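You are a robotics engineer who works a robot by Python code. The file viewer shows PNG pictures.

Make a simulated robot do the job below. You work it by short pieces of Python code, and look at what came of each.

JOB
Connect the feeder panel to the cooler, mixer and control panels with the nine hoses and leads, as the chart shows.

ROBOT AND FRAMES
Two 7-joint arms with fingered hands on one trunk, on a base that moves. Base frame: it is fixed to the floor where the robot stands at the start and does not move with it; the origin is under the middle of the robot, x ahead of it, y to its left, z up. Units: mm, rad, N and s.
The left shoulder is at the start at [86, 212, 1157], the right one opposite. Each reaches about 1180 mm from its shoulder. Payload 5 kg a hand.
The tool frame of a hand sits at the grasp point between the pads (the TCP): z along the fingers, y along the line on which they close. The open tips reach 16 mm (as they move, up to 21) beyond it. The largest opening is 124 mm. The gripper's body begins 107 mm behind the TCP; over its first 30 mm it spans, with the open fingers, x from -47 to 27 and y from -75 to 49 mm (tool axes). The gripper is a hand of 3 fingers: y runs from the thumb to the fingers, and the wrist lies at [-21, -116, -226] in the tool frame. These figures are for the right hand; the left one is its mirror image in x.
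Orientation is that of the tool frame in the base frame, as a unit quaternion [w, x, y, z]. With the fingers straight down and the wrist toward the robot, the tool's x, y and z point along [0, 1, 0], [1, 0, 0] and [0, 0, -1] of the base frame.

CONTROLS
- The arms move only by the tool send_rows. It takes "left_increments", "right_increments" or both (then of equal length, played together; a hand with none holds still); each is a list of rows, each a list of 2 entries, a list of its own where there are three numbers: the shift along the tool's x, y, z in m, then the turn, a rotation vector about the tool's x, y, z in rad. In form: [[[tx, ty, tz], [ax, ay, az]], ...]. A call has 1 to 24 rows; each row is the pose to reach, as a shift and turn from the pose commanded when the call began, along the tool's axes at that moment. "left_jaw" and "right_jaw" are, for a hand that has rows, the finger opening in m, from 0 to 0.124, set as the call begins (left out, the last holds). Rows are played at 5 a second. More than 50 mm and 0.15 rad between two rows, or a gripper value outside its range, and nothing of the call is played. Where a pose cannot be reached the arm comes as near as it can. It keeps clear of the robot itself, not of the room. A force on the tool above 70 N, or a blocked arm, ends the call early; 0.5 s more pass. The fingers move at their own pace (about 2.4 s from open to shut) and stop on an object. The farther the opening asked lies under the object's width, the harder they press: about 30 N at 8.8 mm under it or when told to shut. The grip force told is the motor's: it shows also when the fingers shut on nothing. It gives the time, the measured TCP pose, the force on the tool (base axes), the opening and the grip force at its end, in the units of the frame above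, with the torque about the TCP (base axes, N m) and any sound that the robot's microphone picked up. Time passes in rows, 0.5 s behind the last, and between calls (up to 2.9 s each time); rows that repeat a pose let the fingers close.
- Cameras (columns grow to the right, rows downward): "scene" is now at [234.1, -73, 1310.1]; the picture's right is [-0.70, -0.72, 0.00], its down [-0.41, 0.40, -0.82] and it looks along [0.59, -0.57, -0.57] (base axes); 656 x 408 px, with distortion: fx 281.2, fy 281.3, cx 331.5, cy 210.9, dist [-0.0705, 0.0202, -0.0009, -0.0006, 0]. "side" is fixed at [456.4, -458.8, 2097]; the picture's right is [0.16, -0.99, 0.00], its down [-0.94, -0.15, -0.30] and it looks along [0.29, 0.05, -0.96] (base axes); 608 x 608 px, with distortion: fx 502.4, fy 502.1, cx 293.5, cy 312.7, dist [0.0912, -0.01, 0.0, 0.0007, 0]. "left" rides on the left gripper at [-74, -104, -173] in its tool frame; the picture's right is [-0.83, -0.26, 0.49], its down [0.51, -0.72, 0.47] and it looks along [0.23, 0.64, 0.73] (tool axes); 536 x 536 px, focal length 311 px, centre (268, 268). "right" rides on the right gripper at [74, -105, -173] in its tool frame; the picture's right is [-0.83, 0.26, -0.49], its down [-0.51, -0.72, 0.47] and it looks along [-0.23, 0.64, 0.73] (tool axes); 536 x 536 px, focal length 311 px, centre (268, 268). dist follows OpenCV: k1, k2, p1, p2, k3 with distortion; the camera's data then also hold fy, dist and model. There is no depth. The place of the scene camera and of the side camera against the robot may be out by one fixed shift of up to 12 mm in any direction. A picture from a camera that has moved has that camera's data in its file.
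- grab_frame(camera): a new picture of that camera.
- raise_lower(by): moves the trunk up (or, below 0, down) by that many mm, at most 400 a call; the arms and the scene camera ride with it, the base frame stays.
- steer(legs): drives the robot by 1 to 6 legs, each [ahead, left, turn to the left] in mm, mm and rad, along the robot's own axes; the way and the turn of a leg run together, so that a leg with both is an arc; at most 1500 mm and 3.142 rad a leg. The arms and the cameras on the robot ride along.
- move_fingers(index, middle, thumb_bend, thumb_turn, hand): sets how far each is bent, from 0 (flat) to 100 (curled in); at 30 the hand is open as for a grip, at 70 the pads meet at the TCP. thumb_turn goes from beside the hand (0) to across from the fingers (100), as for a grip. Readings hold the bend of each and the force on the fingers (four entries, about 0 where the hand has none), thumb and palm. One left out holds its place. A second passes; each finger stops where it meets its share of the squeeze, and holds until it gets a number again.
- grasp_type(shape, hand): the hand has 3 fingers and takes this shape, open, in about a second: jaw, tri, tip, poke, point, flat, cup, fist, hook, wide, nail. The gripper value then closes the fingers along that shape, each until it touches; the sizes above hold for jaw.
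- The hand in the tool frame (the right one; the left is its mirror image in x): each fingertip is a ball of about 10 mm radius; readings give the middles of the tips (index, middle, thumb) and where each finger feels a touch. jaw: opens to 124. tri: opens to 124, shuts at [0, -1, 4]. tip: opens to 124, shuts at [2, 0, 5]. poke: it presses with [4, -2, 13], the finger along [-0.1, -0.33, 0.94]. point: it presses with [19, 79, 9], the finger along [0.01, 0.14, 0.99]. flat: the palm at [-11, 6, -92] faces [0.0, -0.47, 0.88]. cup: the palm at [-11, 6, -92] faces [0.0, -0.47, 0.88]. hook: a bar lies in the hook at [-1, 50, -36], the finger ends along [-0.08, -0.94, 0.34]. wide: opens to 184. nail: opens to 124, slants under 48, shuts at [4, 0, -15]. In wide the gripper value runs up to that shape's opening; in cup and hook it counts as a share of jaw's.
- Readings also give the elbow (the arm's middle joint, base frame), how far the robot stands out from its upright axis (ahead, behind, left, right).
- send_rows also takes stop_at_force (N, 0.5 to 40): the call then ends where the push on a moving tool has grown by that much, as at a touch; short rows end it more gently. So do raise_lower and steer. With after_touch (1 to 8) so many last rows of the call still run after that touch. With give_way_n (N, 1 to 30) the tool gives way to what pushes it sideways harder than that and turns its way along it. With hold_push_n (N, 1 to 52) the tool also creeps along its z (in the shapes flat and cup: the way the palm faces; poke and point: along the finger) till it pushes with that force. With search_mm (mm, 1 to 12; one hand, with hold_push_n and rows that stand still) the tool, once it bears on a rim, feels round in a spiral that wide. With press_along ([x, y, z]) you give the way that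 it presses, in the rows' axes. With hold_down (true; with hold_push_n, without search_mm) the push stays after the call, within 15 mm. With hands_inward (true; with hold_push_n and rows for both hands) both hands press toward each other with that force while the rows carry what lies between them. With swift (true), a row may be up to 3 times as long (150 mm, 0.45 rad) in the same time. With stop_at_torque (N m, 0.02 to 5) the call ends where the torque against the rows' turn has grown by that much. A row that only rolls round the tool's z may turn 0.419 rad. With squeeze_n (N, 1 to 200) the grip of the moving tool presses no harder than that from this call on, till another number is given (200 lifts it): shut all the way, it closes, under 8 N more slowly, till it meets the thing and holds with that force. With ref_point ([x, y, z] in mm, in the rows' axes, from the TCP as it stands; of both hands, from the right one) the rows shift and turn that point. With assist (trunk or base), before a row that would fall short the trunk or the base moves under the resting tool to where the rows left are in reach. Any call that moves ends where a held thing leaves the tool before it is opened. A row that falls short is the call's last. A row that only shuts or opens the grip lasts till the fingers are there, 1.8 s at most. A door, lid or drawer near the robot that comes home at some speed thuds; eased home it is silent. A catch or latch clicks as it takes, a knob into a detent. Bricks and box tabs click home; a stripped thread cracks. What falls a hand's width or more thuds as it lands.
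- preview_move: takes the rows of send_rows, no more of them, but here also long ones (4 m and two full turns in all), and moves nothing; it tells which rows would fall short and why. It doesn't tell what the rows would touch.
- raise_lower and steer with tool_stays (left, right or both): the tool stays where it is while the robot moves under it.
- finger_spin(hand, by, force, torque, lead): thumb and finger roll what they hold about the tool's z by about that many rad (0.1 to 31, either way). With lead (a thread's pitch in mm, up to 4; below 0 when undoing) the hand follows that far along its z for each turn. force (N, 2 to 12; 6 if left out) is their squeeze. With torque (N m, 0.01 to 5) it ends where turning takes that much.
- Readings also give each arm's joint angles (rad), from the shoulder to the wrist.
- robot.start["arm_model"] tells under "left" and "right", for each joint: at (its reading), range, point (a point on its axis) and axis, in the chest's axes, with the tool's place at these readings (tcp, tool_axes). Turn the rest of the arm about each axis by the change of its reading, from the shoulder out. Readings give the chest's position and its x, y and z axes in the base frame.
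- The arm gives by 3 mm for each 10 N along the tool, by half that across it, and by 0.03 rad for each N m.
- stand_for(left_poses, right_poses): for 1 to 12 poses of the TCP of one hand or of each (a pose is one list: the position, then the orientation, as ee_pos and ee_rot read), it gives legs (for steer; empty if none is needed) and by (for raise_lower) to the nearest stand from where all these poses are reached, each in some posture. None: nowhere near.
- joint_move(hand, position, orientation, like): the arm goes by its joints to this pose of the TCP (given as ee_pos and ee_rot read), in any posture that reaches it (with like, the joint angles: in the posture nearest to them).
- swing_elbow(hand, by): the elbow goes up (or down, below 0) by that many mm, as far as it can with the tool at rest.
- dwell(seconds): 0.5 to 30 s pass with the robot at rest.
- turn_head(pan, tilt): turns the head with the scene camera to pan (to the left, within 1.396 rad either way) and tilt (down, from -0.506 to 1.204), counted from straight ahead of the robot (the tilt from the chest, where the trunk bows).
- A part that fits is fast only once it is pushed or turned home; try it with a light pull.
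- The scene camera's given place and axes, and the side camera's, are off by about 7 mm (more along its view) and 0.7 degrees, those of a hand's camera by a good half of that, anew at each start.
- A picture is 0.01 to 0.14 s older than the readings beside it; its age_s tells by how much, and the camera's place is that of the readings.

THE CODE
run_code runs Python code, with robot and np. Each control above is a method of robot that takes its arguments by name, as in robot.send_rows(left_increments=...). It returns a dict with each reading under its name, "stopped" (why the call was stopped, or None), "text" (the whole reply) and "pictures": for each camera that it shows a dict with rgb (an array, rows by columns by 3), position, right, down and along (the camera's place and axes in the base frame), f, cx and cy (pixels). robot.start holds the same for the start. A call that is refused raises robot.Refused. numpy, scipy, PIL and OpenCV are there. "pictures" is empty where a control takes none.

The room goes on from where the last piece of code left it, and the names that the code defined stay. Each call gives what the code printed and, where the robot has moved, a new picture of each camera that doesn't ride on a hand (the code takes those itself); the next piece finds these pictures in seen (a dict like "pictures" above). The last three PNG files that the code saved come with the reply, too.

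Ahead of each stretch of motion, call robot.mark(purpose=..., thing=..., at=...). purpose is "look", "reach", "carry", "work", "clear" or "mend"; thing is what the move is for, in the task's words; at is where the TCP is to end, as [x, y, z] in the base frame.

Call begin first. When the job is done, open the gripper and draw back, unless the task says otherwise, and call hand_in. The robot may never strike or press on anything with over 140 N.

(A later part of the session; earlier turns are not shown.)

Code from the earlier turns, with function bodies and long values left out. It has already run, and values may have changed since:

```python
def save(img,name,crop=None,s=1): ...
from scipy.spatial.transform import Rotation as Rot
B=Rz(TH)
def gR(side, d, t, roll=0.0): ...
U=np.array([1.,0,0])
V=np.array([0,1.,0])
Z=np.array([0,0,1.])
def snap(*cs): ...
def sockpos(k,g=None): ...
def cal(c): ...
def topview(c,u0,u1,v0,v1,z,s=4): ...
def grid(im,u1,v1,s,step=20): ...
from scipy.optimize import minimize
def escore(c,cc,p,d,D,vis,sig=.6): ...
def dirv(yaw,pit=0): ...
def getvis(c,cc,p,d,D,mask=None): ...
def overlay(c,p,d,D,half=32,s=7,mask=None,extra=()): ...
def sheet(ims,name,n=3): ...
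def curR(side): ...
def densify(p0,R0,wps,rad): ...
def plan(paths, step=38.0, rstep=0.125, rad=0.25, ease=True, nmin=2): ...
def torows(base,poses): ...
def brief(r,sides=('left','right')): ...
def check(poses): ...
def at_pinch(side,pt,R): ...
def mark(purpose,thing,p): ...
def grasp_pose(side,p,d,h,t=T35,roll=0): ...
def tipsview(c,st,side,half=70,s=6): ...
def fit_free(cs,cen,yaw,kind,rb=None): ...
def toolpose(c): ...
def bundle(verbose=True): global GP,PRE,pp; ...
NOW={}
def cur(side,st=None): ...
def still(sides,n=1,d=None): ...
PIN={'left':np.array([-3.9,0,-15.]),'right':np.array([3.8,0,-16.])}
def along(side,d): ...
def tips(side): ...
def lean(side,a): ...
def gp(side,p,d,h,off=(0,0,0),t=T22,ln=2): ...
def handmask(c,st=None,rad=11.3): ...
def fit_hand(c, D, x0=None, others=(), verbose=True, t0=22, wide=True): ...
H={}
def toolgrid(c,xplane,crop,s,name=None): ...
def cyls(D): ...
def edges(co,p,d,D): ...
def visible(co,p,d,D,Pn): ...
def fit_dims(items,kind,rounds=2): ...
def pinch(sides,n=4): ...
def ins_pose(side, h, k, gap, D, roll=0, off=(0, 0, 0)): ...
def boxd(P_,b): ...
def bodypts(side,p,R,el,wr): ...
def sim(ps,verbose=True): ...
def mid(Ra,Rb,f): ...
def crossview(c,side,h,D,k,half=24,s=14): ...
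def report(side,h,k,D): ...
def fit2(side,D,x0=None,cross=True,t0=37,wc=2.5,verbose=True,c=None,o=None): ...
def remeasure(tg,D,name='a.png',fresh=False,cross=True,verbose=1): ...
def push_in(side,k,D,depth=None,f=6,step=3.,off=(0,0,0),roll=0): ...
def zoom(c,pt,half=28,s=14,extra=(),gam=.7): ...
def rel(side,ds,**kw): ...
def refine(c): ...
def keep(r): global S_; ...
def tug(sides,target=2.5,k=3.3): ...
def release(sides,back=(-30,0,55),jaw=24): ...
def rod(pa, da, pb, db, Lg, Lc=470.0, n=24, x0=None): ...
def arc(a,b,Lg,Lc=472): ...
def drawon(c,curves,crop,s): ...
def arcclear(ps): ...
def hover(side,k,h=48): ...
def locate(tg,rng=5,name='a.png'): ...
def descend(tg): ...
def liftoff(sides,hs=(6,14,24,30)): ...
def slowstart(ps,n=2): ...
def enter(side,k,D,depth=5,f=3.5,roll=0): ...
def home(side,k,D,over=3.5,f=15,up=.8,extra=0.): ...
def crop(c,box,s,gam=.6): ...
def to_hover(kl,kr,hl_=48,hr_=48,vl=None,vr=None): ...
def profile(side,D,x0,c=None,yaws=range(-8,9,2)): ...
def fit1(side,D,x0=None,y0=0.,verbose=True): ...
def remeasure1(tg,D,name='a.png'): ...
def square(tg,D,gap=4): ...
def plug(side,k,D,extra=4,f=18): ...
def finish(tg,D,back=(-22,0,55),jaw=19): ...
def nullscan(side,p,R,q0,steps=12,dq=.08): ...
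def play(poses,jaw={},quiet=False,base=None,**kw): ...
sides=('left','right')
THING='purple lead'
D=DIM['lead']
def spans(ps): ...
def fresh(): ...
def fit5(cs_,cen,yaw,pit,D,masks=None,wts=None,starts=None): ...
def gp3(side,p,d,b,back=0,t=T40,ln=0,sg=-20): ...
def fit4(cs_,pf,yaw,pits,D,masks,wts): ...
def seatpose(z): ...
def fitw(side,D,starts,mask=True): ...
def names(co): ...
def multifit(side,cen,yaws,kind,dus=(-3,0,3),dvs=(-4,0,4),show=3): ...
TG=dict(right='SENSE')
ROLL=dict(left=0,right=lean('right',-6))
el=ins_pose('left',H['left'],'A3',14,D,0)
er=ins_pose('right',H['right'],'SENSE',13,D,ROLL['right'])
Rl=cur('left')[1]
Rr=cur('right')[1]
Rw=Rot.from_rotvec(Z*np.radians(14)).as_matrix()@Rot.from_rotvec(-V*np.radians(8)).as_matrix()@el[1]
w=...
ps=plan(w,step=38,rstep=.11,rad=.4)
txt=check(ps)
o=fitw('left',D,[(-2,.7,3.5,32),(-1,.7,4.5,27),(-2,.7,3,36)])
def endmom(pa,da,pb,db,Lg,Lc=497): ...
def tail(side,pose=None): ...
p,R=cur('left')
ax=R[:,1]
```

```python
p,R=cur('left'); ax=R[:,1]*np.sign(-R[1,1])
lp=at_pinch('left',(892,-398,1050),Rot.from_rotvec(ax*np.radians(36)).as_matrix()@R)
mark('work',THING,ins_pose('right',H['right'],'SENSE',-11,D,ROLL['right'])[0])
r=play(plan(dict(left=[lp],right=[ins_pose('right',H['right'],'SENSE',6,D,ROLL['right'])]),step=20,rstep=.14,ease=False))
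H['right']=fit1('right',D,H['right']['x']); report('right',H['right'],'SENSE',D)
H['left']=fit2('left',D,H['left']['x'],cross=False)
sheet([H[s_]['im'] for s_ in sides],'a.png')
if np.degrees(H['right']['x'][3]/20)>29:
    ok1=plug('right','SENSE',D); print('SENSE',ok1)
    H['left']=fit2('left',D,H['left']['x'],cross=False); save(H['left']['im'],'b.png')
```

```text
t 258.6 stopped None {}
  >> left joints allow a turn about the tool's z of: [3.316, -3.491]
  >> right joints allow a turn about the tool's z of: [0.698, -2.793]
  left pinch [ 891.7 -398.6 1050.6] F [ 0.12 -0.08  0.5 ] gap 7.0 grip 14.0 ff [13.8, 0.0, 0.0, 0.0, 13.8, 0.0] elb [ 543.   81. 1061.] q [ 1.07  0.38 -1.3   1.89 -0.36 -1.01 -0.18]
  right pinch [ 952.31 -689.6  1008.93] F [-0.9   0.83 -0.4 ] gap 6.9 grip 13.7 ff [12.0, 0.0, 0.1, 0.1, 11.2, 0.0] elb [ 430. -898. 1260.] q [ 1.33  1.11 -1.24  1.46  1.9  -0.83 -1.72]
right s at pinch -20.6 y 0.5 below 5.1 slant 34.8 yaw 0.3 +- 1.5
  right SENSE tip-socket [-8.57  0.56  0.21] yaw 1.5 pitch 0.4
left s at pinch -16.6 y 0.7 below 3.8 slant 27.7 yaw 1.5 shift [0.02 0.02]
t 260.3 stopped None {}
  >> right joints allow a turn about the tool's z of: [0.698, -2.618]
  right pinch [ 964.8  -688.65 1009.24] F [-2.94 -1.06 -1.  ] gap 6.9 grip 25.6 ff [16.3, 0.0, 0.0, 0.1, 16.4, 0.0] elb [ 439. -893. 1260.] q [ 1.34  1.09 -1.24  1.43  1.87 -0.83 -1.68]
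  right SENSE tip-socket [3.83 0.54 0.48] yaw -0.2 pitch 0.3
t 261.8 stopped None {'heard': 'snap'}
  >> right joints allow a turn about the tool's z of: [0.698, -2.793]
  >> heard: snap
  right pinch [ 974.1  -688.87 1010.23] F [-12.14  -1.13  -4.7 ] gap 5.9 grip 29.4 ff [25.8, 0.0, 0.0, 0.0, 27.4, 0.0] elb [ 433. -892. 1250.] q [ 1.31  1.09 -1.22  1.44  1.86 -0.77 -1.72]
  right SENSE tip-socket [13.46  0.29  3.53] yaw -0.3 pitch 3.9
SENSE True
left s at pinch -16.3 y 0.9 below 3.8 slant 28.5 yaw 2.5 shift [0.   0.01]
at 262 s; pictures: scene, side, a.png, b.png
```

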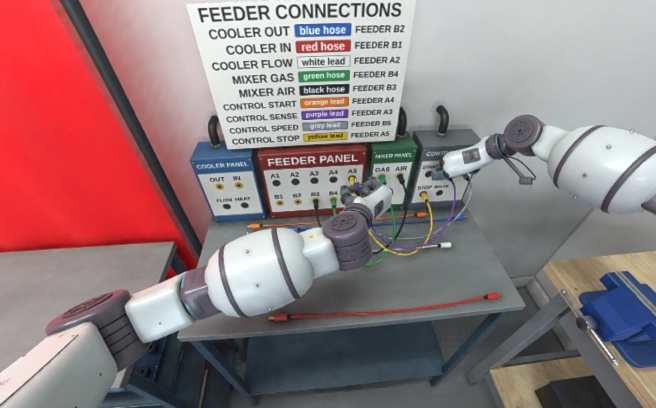

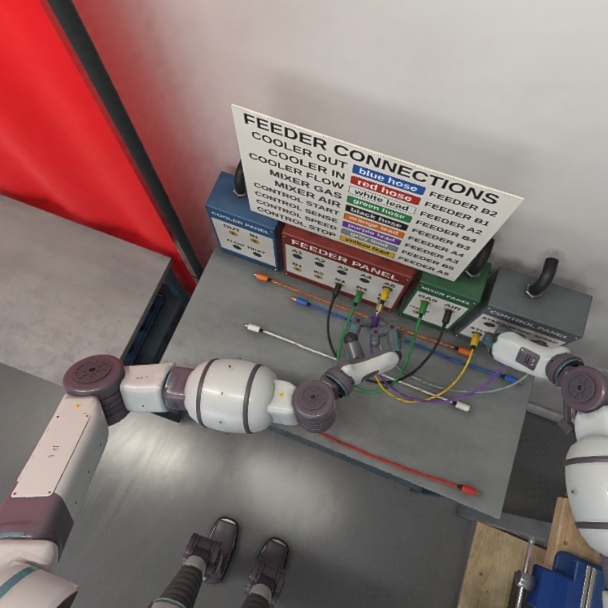

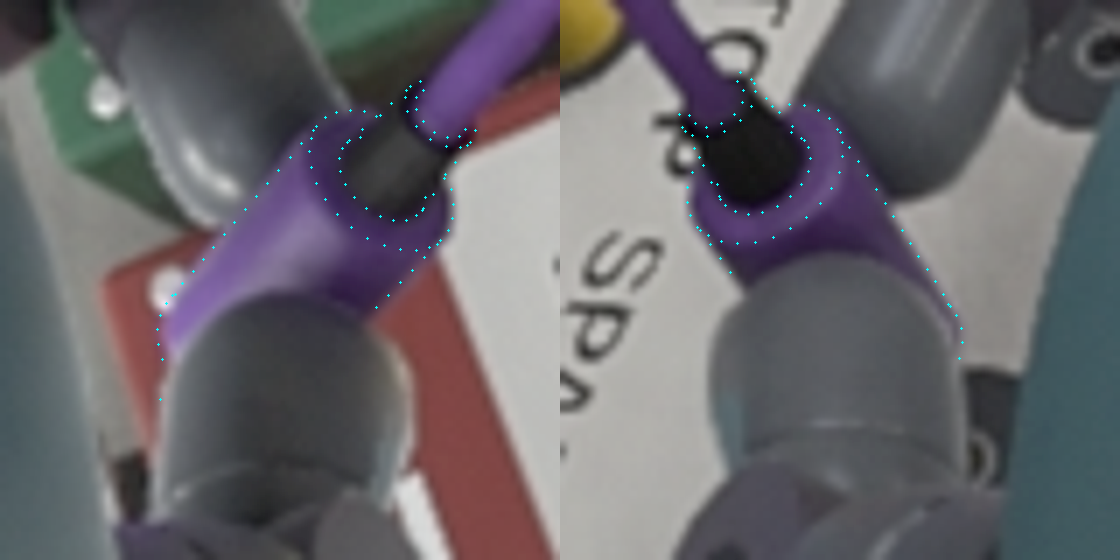

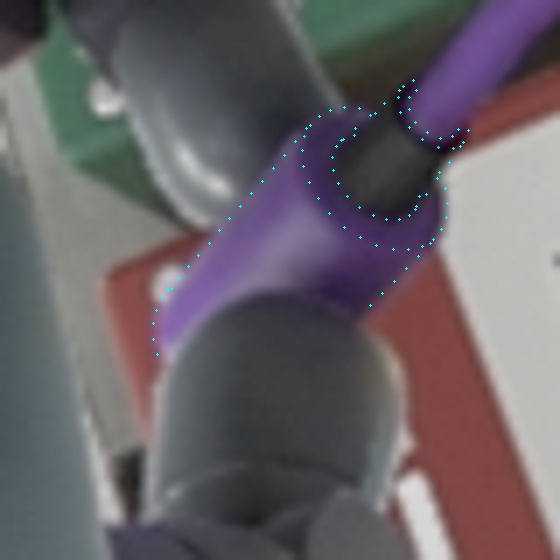

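```python
el=ins_pose('left',H['left'],'A3',9,D,0); p,R=cur('left')
Rv=Rot.from_rotvec(Z*np.radians(12)).as_matrix()@mid(R,el[1],.3)
w=dict(left=[at_pinch('left',(905,-325,1030),Rv),at_pinch('left',(935,-292,1010),mid(Rv,el[1],.7)),el])
ps=plan(w,step=30,rstep=.13,rad=.4); txt=check(ps); print(txt); sim(ps); arcclear(ps)
assert txt.startswith('every row')
mark('carry',THING,el[0])
r=play(ps)
H['left']=fit2('left',D,H['left']['x'],cross=True,verbose=2); report('left',H['left'],'A3',D)
sheet([H['left']['im'],crossview(NOW['right'],'left',H['left'],D,'A3',28,10)],'a.png',2); save(np.hstack([NOW['left']['rgb'],NOW['right']['rgb']]),'c.png')
```

```text
every row is in reach
left fingertips at the last pose, as now bent (base frame): [[868.0, -497.0, 1003.0], [859.0, -480.0, 1062.0], [876.0, -469.0, 1007.0]]
 sim left joint margin 0.60 (j4) least clearance (36, 'panel', 8) elbow [ 582.  156. 1184.]
 arm to arm 188 row 0 (np.int64(13), np.int64(8)) rows 10 pinch span max 401
 arcs left {'yellow': (33, 2, 13)}
t 265.1 stopped None {}
  >> left joints allow a turn about the tool's z of: [2.793, -3.491]
  left pinch [ 955.27 -287.01 1005.25] F [-0.01 -0.41 -0.5 ] gap 6.6 grip 13.8 ff [10.4, 0.1, 0.0, 0.0, 10.8, 0.0] elb [ 581.  157. 1178.] q [ 1.32  0.54 -1.22  1.56  1.21 -0.87 -0.78]
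    [-3.96 -0.26  4.85] [25.06  2.62] [ 0.   -0.47] -1020.5
    [-3.95 -0.25  4.83] [25.04  2.69] [-0.   -0.47] -1020.5
    [-4.88  0.79  4.79] [26.77 -5.12] [0.29 0.28] -887.8
left s at pinch -14.5 y -0.3 below 4.9 slant 25.1 yaw 2.6 shift [ 0.   -0.47]
  left A3 tip-socket [-12.44   2.76  -0.56] yaw -0.1 pitch 3.4
at 266 s; pictures: scene, side, a.png, c.png
```

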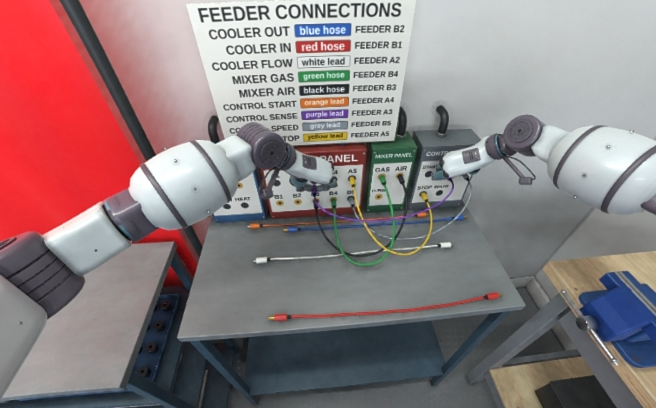

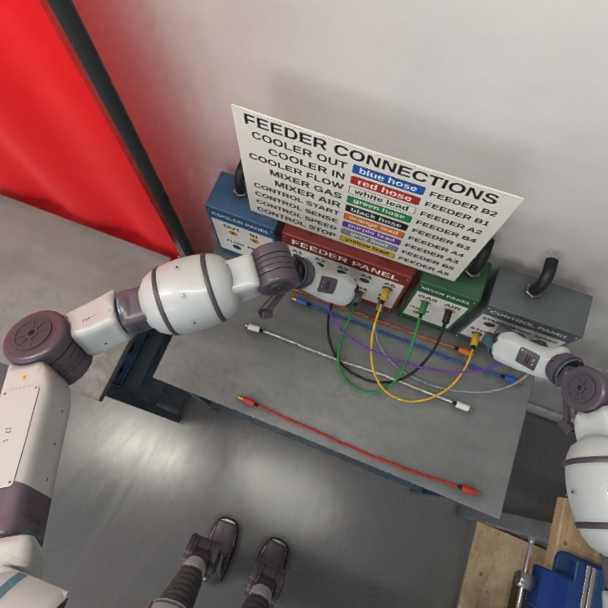

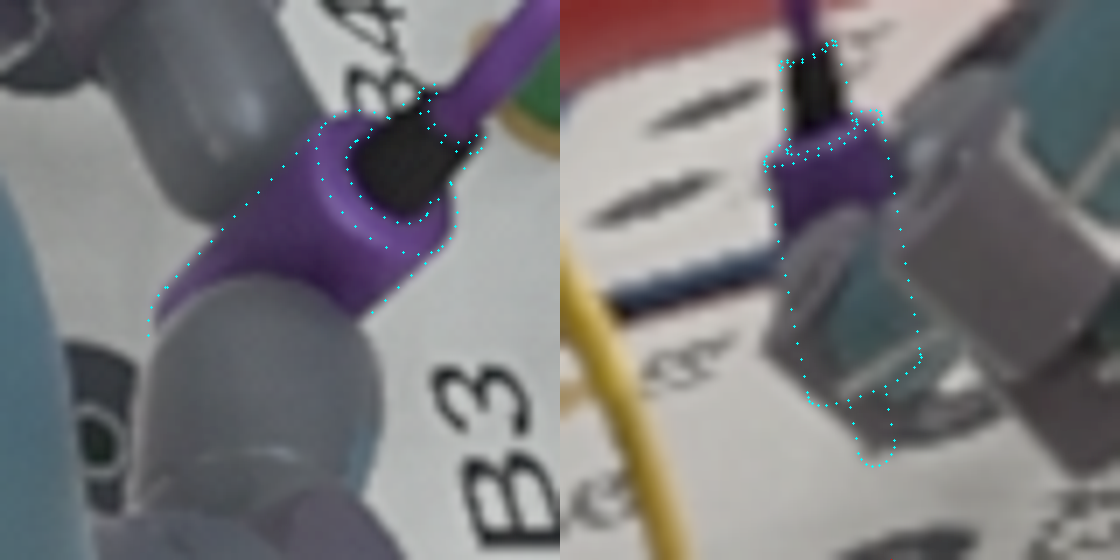

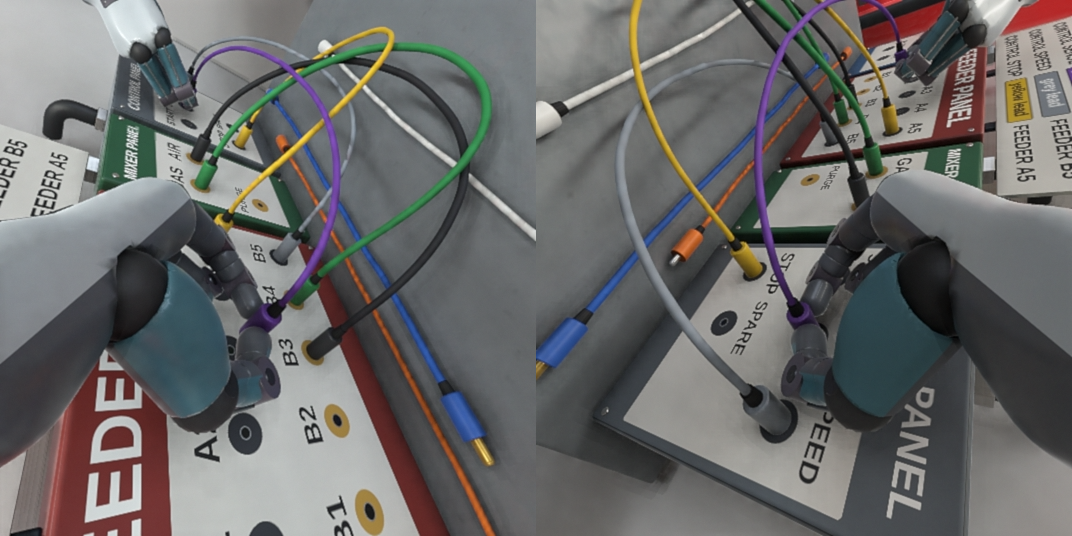

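```python
fresh(); H['left']=fit2('left',D,H['left']['x'],cross=True); report('left',H['left'],'A3',D); im0=H['left']['im']
h=H['left']; p,R=cur('left'); tip=p+R@(h['a']+D['Lp']*h['d']); e=sockpos('A3')-tip; pit=np.degrees(np.arcsin((R@h['d'])[2]))
if pit<9 and S_['left_finger_gap']>4:
    mark('work',THING,p+e+U*11.5)
    lat=np.array([0,e[1],e[2]-.2])
    w=[(p+lat*.8+U*(e[0]-7),R),(p+lat+U*(e[0]-3),R),(p+lat+U*(e[0]),R),(p+lat+U*(e[0]+2.8),R),(p+lat+U*(e[0]+5.5),R)]
    r=play(dict(left=w),stop_at_force=4.5); report('left',h,'A3',D)
    p,R=cur('left'); tip=p+R@(h['a']+D['Lp']*h['d'])
    if (tip-sockpos('A3'))[0]>3:
        r=home('left','A3',D,extra=10,f=18,over=4)
H['left']=fit2('left',D,H['left']['x'],cross=True); report('left',H['left'],'A3',D)
sheet([im0,H['left']['im'],crossview(NOW['right'],'left',H['left'],D,'A3',28,10)],'a.png',3)
```

```text
left s at pinch -11.6 y 0.4 below 2.6 slant 24.2 yaw 13.6 shift [ 0.07 -0.01]
  left A3 tip-socket [-15.9   -1.92   1.71] yaw -11.0 pitch 4.2
t 269.5 stopped stopped in row 1 (left hand): the held thing left the tool; the commanded pose is now the measured one {}
  >> left joints allow a turn about the tool's z of: [2.793, -3.491]
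  >> stopped in row 1 (left hand): the held thing left the tool; the commanded pose is now the measured one
  left pinch [ 955.97 -286.54 1003.82] F [ 0.74 -0.55  0.9 ] gap 0.0 grip 30.2 ff [0.0, 0.0, 0.1, 0.0, 0.0, 0.0] elb [ 581.  157. 1178.] q [ 1.32  0.54 -1.22  1.56  1.21 -0.87 -0.78]
  left A3 tip-socket [-15.21  -1.78   0.36] yaw -11.0 pitch 4.1
left s at pinch -10.6 y 0.9 below 3.9 slant 23.4 yaw 6.2 shift [0.25 0.19]
  left A3 tip-socket [-17.23  -0.6   -0.73] yaw -3.7 pitch 5.0
at 270 s; pictures: scene, side, a.png
```

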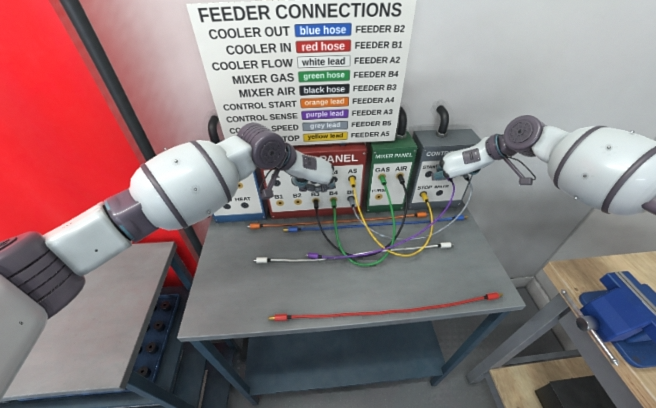

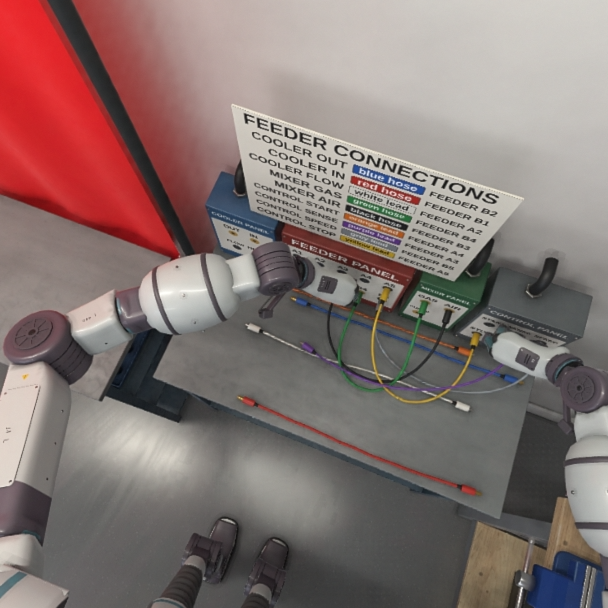

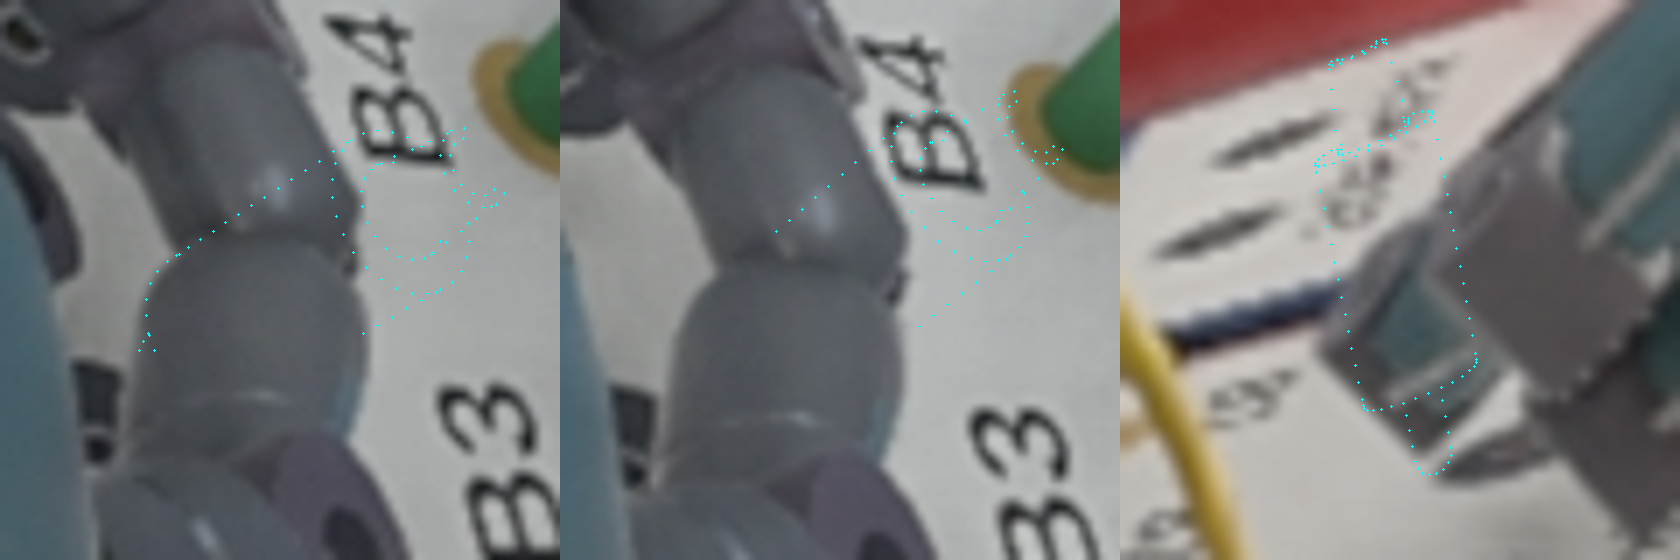

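```python
fresh(); cs=snap('scene','side')
save(grid(topview(cs['side'],740,940,-420,-120,860,4),940,-120,4,20),'b.png')
vs=[cs['side'],cs['scene'],NOW['right'],NOW['left']]
p,d=fit4(vs[:2],np.array([843,-255.]),np.radians(74),(-6,-14,-22),D,[None,None],[1,1])
sheet([overlay(c,p,d,D,24,12) for c in vs],'a.png',4); print(p,d); pL,dL=p,d
save(np.hstack([NOW['left']['rgb'],NOW['right']['rgb']]),'c.png')
```

```text
-1185 [ 826.24 -252.75] [83.69 -3.19]
  -1185 [ 826.24 -252.74] [83.67 -3.24]
  -1185 [ 826.23 -252.75] [83.7 -3.2]
  -1123 [ 835.35 -257.21] [64.82 -7.11]
  -1123 [ 835.35 -257.2 ] [64.81 -7.07]
  -1123 [ 835.35 -257.21] [64.8  -7.13]
[ 826.24 -252.75  857.59] [ 0.11  0.99 -0.06]
at 273 s; pictures: b.png, c.png
```

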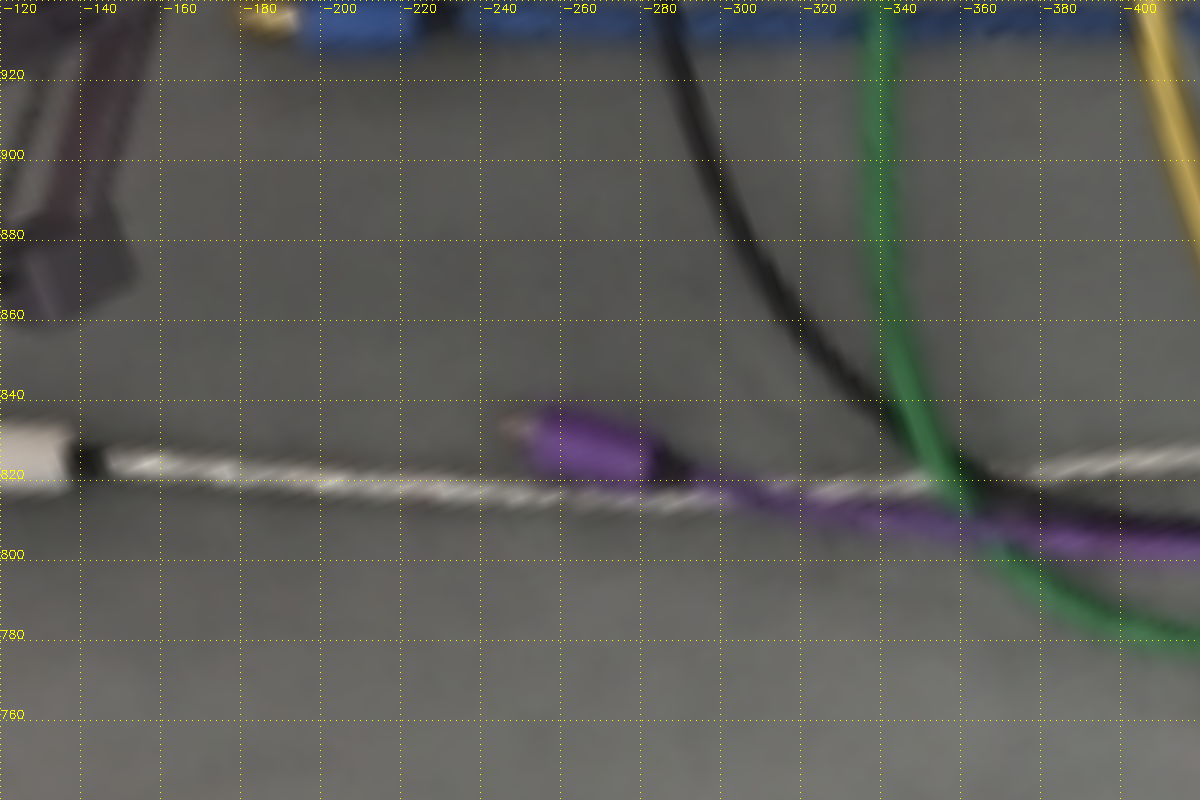

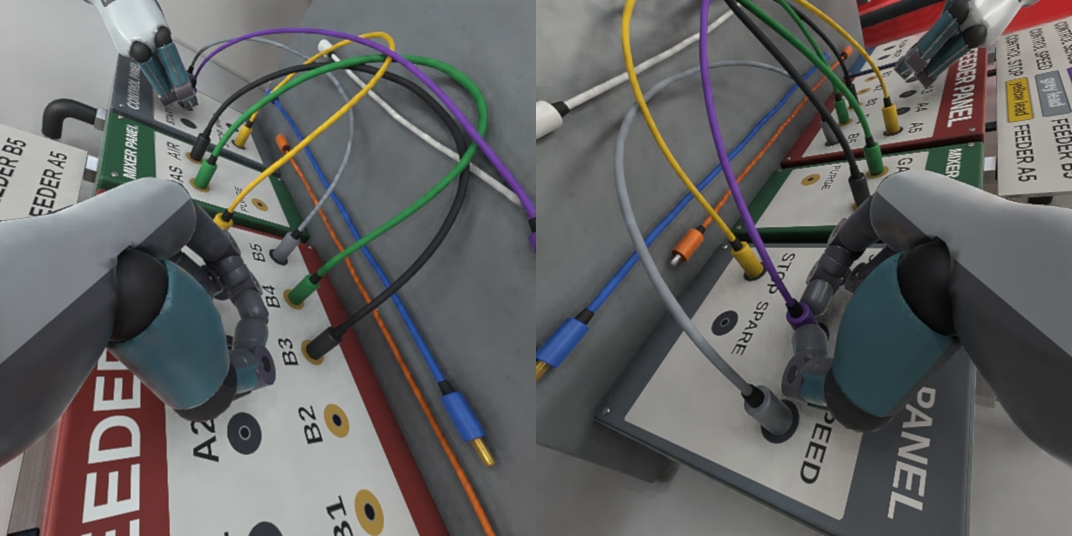

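```python
dL=dirv(np.radians(80),np.radians(-12)); pL=np.array([831,-253,857.4])
hl=gp3('left',pL,dL,0,36,t=np.radians(39),ln=2,sg=-22); hl=(hl[0]+V*6,hl[1]); R0=cur('left')[1]
ps=plan(dict(left=[at_pinch('left',(885,-262,990),mid(R0,hl[1],.5)),at_pinch('left',(830,-262,935),mid(R0,hl[1],.95)),hl]),step=36,rstep=.135,rad=.4)
n=len(ps['left']); p,R=cur('right')
ps['right']=[(p-U*x,R) for x in([3.4,6.3,8.4,8.4,8.4]+[7.4]*n)[:n]]
txt=check(ps); print(txt); sim(ps); arcclear(dict(left=ps['left'])); assert txt.startswith('every row')
mark('mend',THING,hl[0]-Z*36)
r=play(ps,jaw=dict(left=25))
H['right']=fit1('right',D,H['right']['x']); report('right',H['right'],'SENSE',D)
p,d=fit4([NOW['left'],cs['side']],pL,np.radians(78),(-6,-11,-16),D,[handmask(NOW['left']),None],[1,.3])
sheet([overlay(NOW['left'],p,d,D,50,6),overlay(cs['side'],p,d,D,25,12),overlay(cs['scene'],p,d,D,25,12)],'a.png',3); print(p,d)
save(grid(topview(NOW['left'],790,870,-320,-220,852.6,8),870,-220,8,10),'b.png')
```

```text
every row is in reach
left fingertips at the last pose, as now bent (base frame): [[753.0, -445.0, 897.0], [740.0, -448.0, 954.0], [742.0, -437.0, 901.0]]
right fingertips at the last pose, as now bent (base frame): [[799.0, -868.0, 1005.0], [776.0, -872.0, 1063.0], [793.0, -896.0, 1012.0]]
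 sim left joint margin 0.31 (j6) least clearance (43, 'panel', 8) elbow [ 521.   85. 1041.]
 sim right joint margin 1.00 (j5) least clearance (30, 'panel', 11) elbow [ 429. -897. 1255.]
 arm to arm 285 row 0 (np.int64(8), np.int64(8)) rows 13 pinch span max 457
 arcs left {'black': (4, 12, 13)}
t 278.3 stopped None {}
  >> left joints allow a turn about the tool's z of: [4.014, -1.745]
  >> right joints allow a turn about the tool's z of: [0.698, -2.793]
  left pinch [ 826.95 -268.93  899.42] F [0.03 0.31 0.  ] gap 25.1 grip 0.3 ff [0.0, 0.0, 0.0, 0.1, 0.0, 0.0] elb [ 516.   81. 1036.] q [ 0.98  0.37 -1.19  1.82  0.03 -1.71  0.76]
  right pinch [ 969.62 -689.66 1010.73] F [ 3.74 -0.71  1.3 ] gap 2.1 grip 30.1 ff [25.3, 0.0, 0.0, 0.1, 25.1, 0.0] elb [ 428. -895. 1253.] q [ 1.31  1.1  -1.22  1.45  1.86 -0.76 -1.72]
right s at pinch -21.1 y -0.0 below 5.8 slant 30.9 yaw 0.7 +- 1.1
  right SENSE tip-socket [ 9.89 -0.78  4.27] yaw 0.5 pitch 8.0
  -687 [ 832.2  -255.28] [72.85 -6.07]
  -687 [ 832.21 -255.26] [72.85 -6.05]
  -687 [ 832.19 -255.27] [72.87 -6.06]
  -687 [ 832.21 -255.25] [72.87 -6.02]
  -687 [ 832.23 -255.25] [72.85 -6.01]
  -687 [ 832.22 -255.28] [72.82 -6.05]
[ 832.2  -255.28  857.56] [ 0.29  0.95 -0.11]
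at 278 s; pictures: scene, side, a.png, b.png
```

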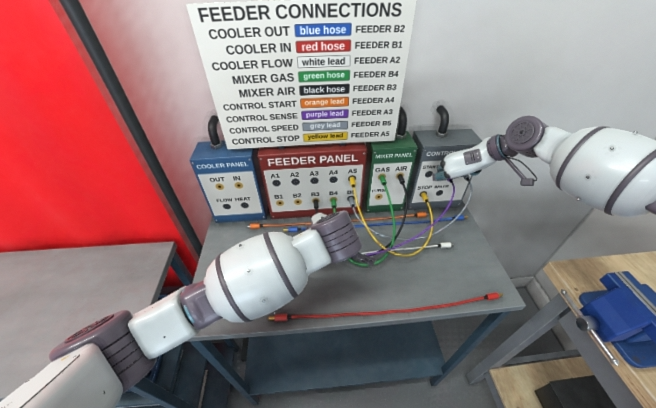

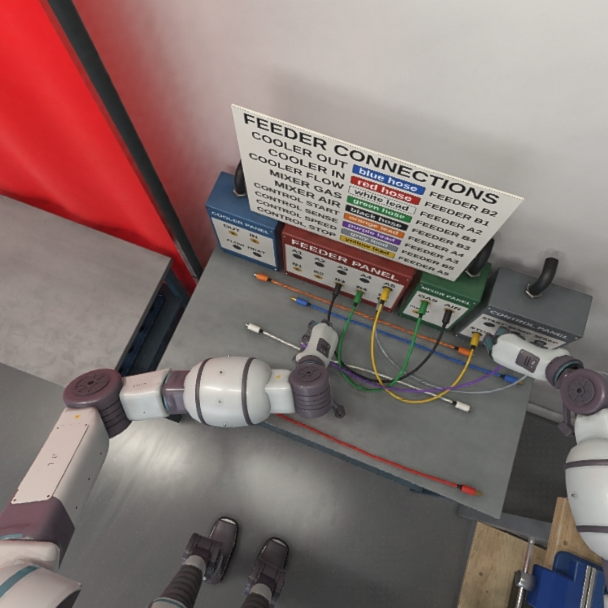

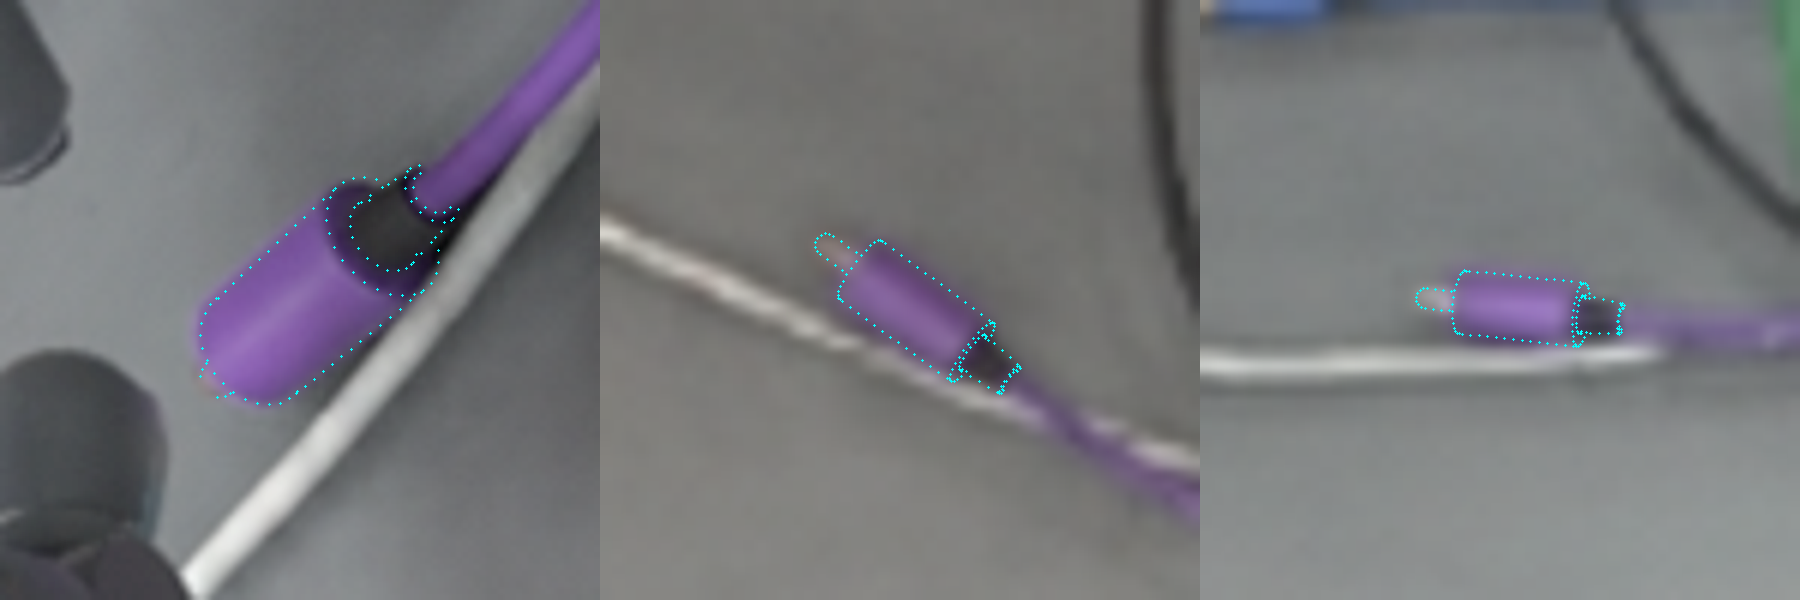

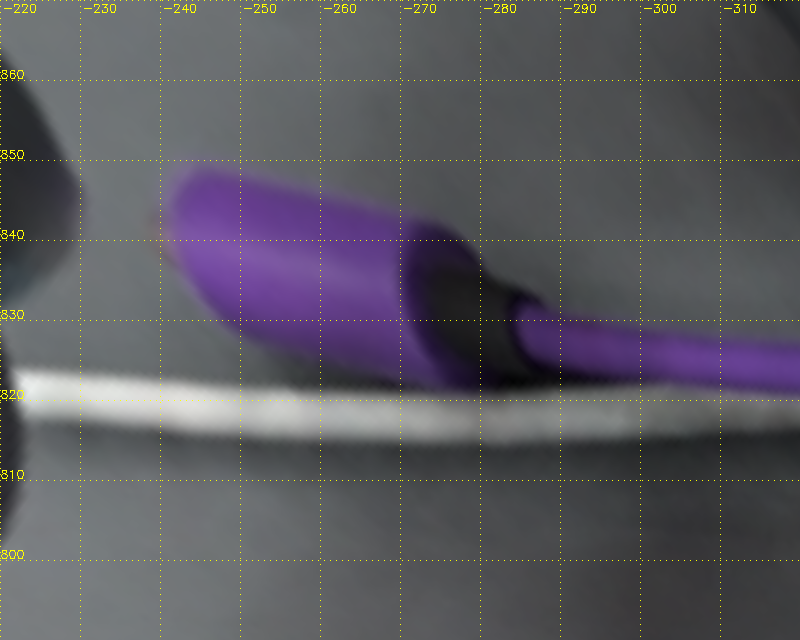

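```python
pL,dL=p,d
im0=crop(NOW['right'],(200,250,340,390),4)
release(('right',),(-22,0,50),19)
def seated(c,k,D,half=30,s=9):
    # fit how far the plug body stands off the socket face
    cc=cal(c); mk=handmask(c) if c['name'] in('left','right') else None; best=[]
    for x0 in(0,-3,-6):
        pd=lambda x:(sockpos(k)+np.array([x[0],x[1],x[2]]),dirv(x[3]/20,x[4]/20))
        x=np.array([x0,0,0,0,0.])
        for sig in(1.,.6):
            vis=getvis(c,cc,*pd(x),D,mk)&~np.isin(edges(B.T@cc['position'],*pd(x),D)[2],[6,7,8])
            f=lambda x:-escore(c,cc,*pd(x),D,vis,sig)+8*(x[1]**2+x[2]**2)+3*(x[3]**2+x[4]**2)
            s_=minimize(f,x,method='Nelder-Mead',options=dict(initial_simplex=np.vstack([x,x+np.eye(5)*.7]),xatol=.03,fatol=.03)); x=s_.x
        best.append((s_.fun,x))
    f_,x=min(best,key=lambda a:a[0]); print(k,'offset',x[:3],np.degrees(x[3:]/20),round(f_)); return overlay(c,*pd(x),D,half,s,mk)
sheet([im0,seated(NOW['right'],'SENSE',D,40,7),seated(NOW['right'],'SPEED',D,40,7)],'a.png',3)
```

```text
{'right': 19.9}
t 281.5 stopped None {}
  >> right joints allow a turn about the tool's z of: [0.524, -2.793]
  right pinch [ 943.72 -688.35 1060.63] F [ 1.11 -0.37  0.2 ] gap 20.0 grip 0.1 ff [0.0, 0.0, 0.0, 0.0, 0.1, 0.1] elb [ 405. -911. 1274.] q [ 1.34  1.17 -1.19  1.56  1.83 -0.8  -1.62]
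SENSE offset [-0.87 -0.08 -0.06] [0.08 3.72] -532
SPEED offset [0.95 0.13 0.2 ] [-0.89  2.9 ] -510
at 281 s; pictures: scene, side, a.png
```

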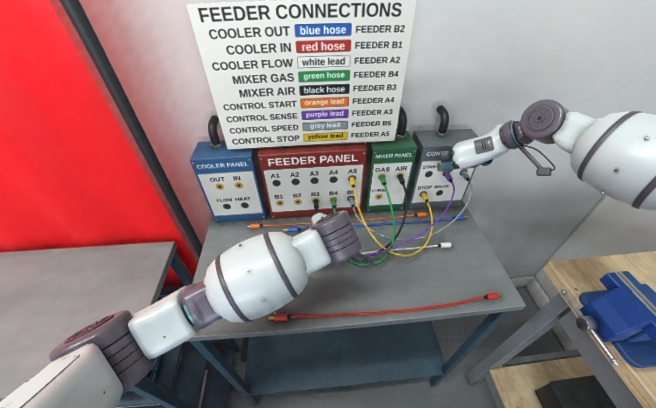

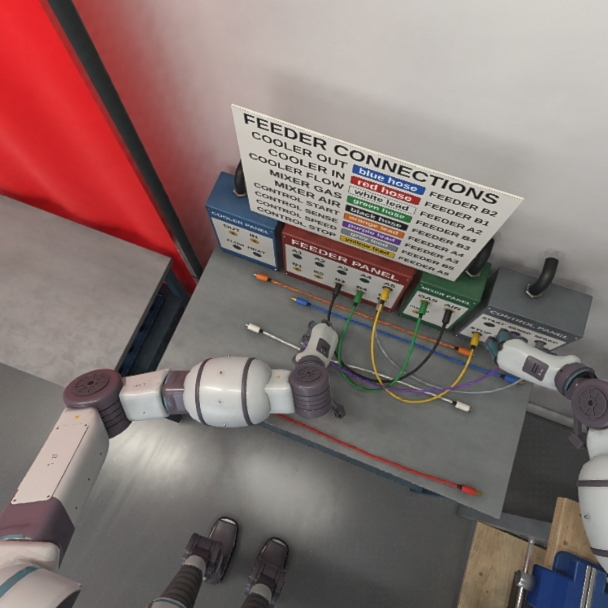

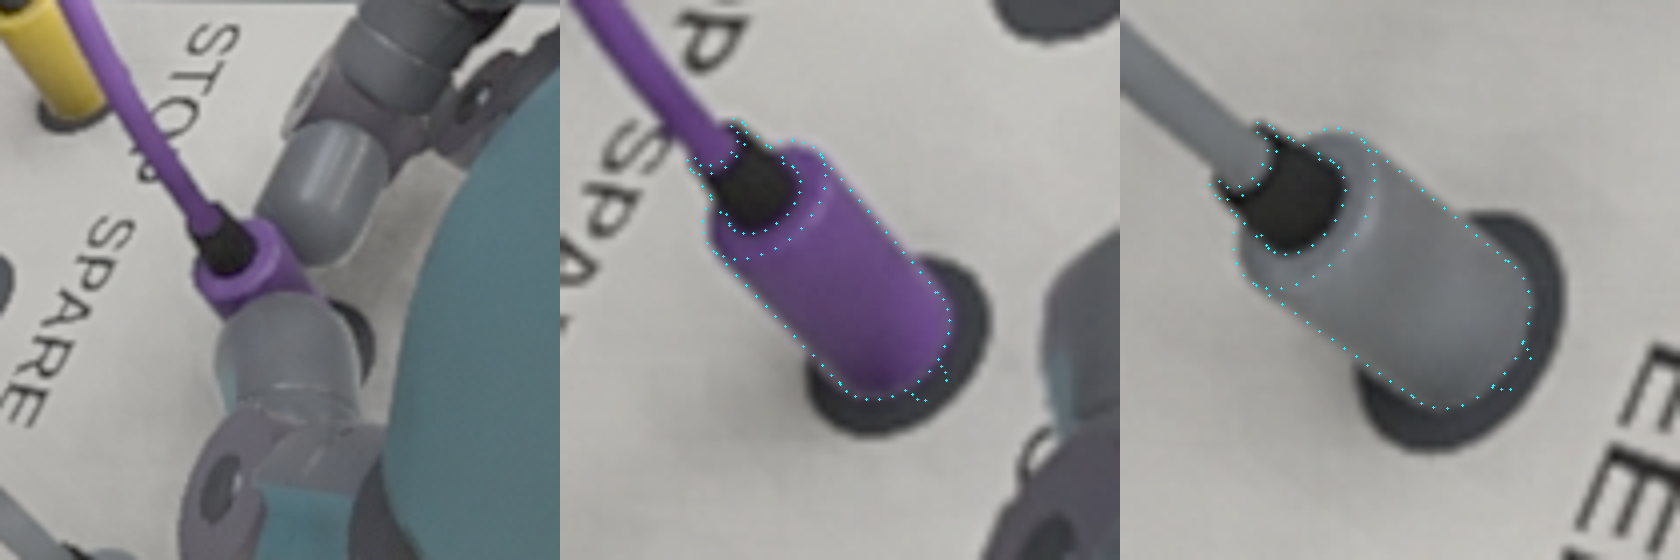

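```python
fresh()
p,d=fit4([NOW['left']],pL,np.radians(73),(-6,),D,[handmask(NOW['left'])],[1]); print(p,d); pL,dL=p,d
dG=dirv(np.radians(77),np.arcsin(dL[2])); ptg=pL-22.5*dL; ptg[2]=861.6
g=at_pinch('left',ptg+np.array([.8,0,0]),gR('left',dG,np.radians(42),lean('left',3))); g1=(g[0]+Z*13+V*2,g[1]); print(ptg); arcclear(dict(left=[g1,g]))
mark('mend',THING,g[0])
r=play(plan(dict(left=[g1,g]),step=11,rstep=.06,rad=.3),stop_at_force=5); tips('left')
p,R=cur('left')
if (p+R@PIN['left'])[2]<864:
    pinch(('left',),2)
    if S_['left_finger_gap']>5:
        p,R=cur('left'); play(dict(left=[(p+np.array([0,0,h_]),R) for h_ in(1.5,3,6,9)]),jaw=dict(left=0),squeeze_n=200)
        o=fitw('left',D,[(3,.7,2,42),(0,.7,3,38)]); sheet([x['im'] for x in o],'a.png'); save(crop(NOW['left'],(170,220,370,420),4),'b.png')
```

```text
-517 [ 832.73 -254.2 ] [73.54 -4.49]
  -516 [ 832.73 -254.17] [73.57 -4.47]
  -516 [ 832.75 -254.17] [73.54 -4.46]
[ 832.73 -254.2   857.58] [ 0.28  0.96 -0.08]
[ 826.38 -275.71  861.6 ]
 arcs left {'black': (-4, 0, 13), 'green': (16, 1, 8)}
t 283.4 stopped None {}
  >> left joints allow a turn about the tool's z of: [4.014, -1.745]
  left pinch [ 825.75 -275.32  862.03] F [-0.28  0.35  0.8 ] gap 25.6 grip 0.0 ff [0.0, 0.0, 0.0, 0.0, 0.4, 0.0] elb [ 523.   60. 1030.] q [ 0.98  0.33 -1.31  1.74 -0.11 -1.72  0.72]
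 tips left [array([ 848.28, -280.1 ,  862.14]), array([ 803.22, -270.41,  862.4 ])] touch [None, None, array([ 810.25, -271.06,  850.25])]
t 283.9 stopped None {}
  >> left joints allow a turn about the tool's z of: [4.014, -1.745]
  left pinch [ 825.65 -275.55  861.83] F [-0.68  0.77  1.6 ] gap 25.6 grip 0.1 ff [0.0, 0.0, 0.0, 0.1, 1.2, 0.0] elb [ 523.   60. 1030.] q [ 0.98  0.33 -1.31  1.74 -0.11 -1.71  0.72]
 tips left [array([ 848.18, -280.34,  861.95]), array([ 803.31, -269.64,  862.85])] touch [None, None, array([ 809.38, -271.41,  850.54])]
t 285.1 stopped None {}
  >> left joints allow a turn about the tool's z of: [4.014, -1.745]
  left pinch [ 826.29 -276.19  862.5 ] F [1.28 0.69 3.6 ] gap 10.7 grip 4.9 ff [5.4, 0.1, 0.0, 0.1, 1.6, 0.1] elb [ 523.   60. 1030.] q [ 0.98  0.33 -1.31  1.74 -0.11 -1.71  0.72]
 tips left [array([ 840.1 , -279.21,  862.31]), array([ 808.95, -271.22,  863.82])] touch [array([ 834.78, -277.22,  855.74]), None, array([ 817.79, -274.83,  860.29])]
t 286.4 stopped None {}
  >> left joints allow a turn about the tool's z of: [4.014, -1.745]
  left pinch [ 825.74 -275.17  870.45] F [ 1.    0.12 -0.2 ] gap 7.7 grip 13.8 ff [12.8, 0.0, 0.0, 0.1, 12.5, 0.1] elb [ 526.   61. 1033.] q [ 0.99  0.33 -1.3   1.75 -0.1  -1.72  0.71]
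left s at pinch -23.9 y 1.3 below 2.3 slant 40.0 yaw -1.2 shift [-0.01  0.01]
left s at pinch -24.0 y 1.3 below 2.3 slant 39.9 yaw -1.4 shift [-0.05  0.02]
at 286 s; pictures: scene, side, a.png, b.png
```

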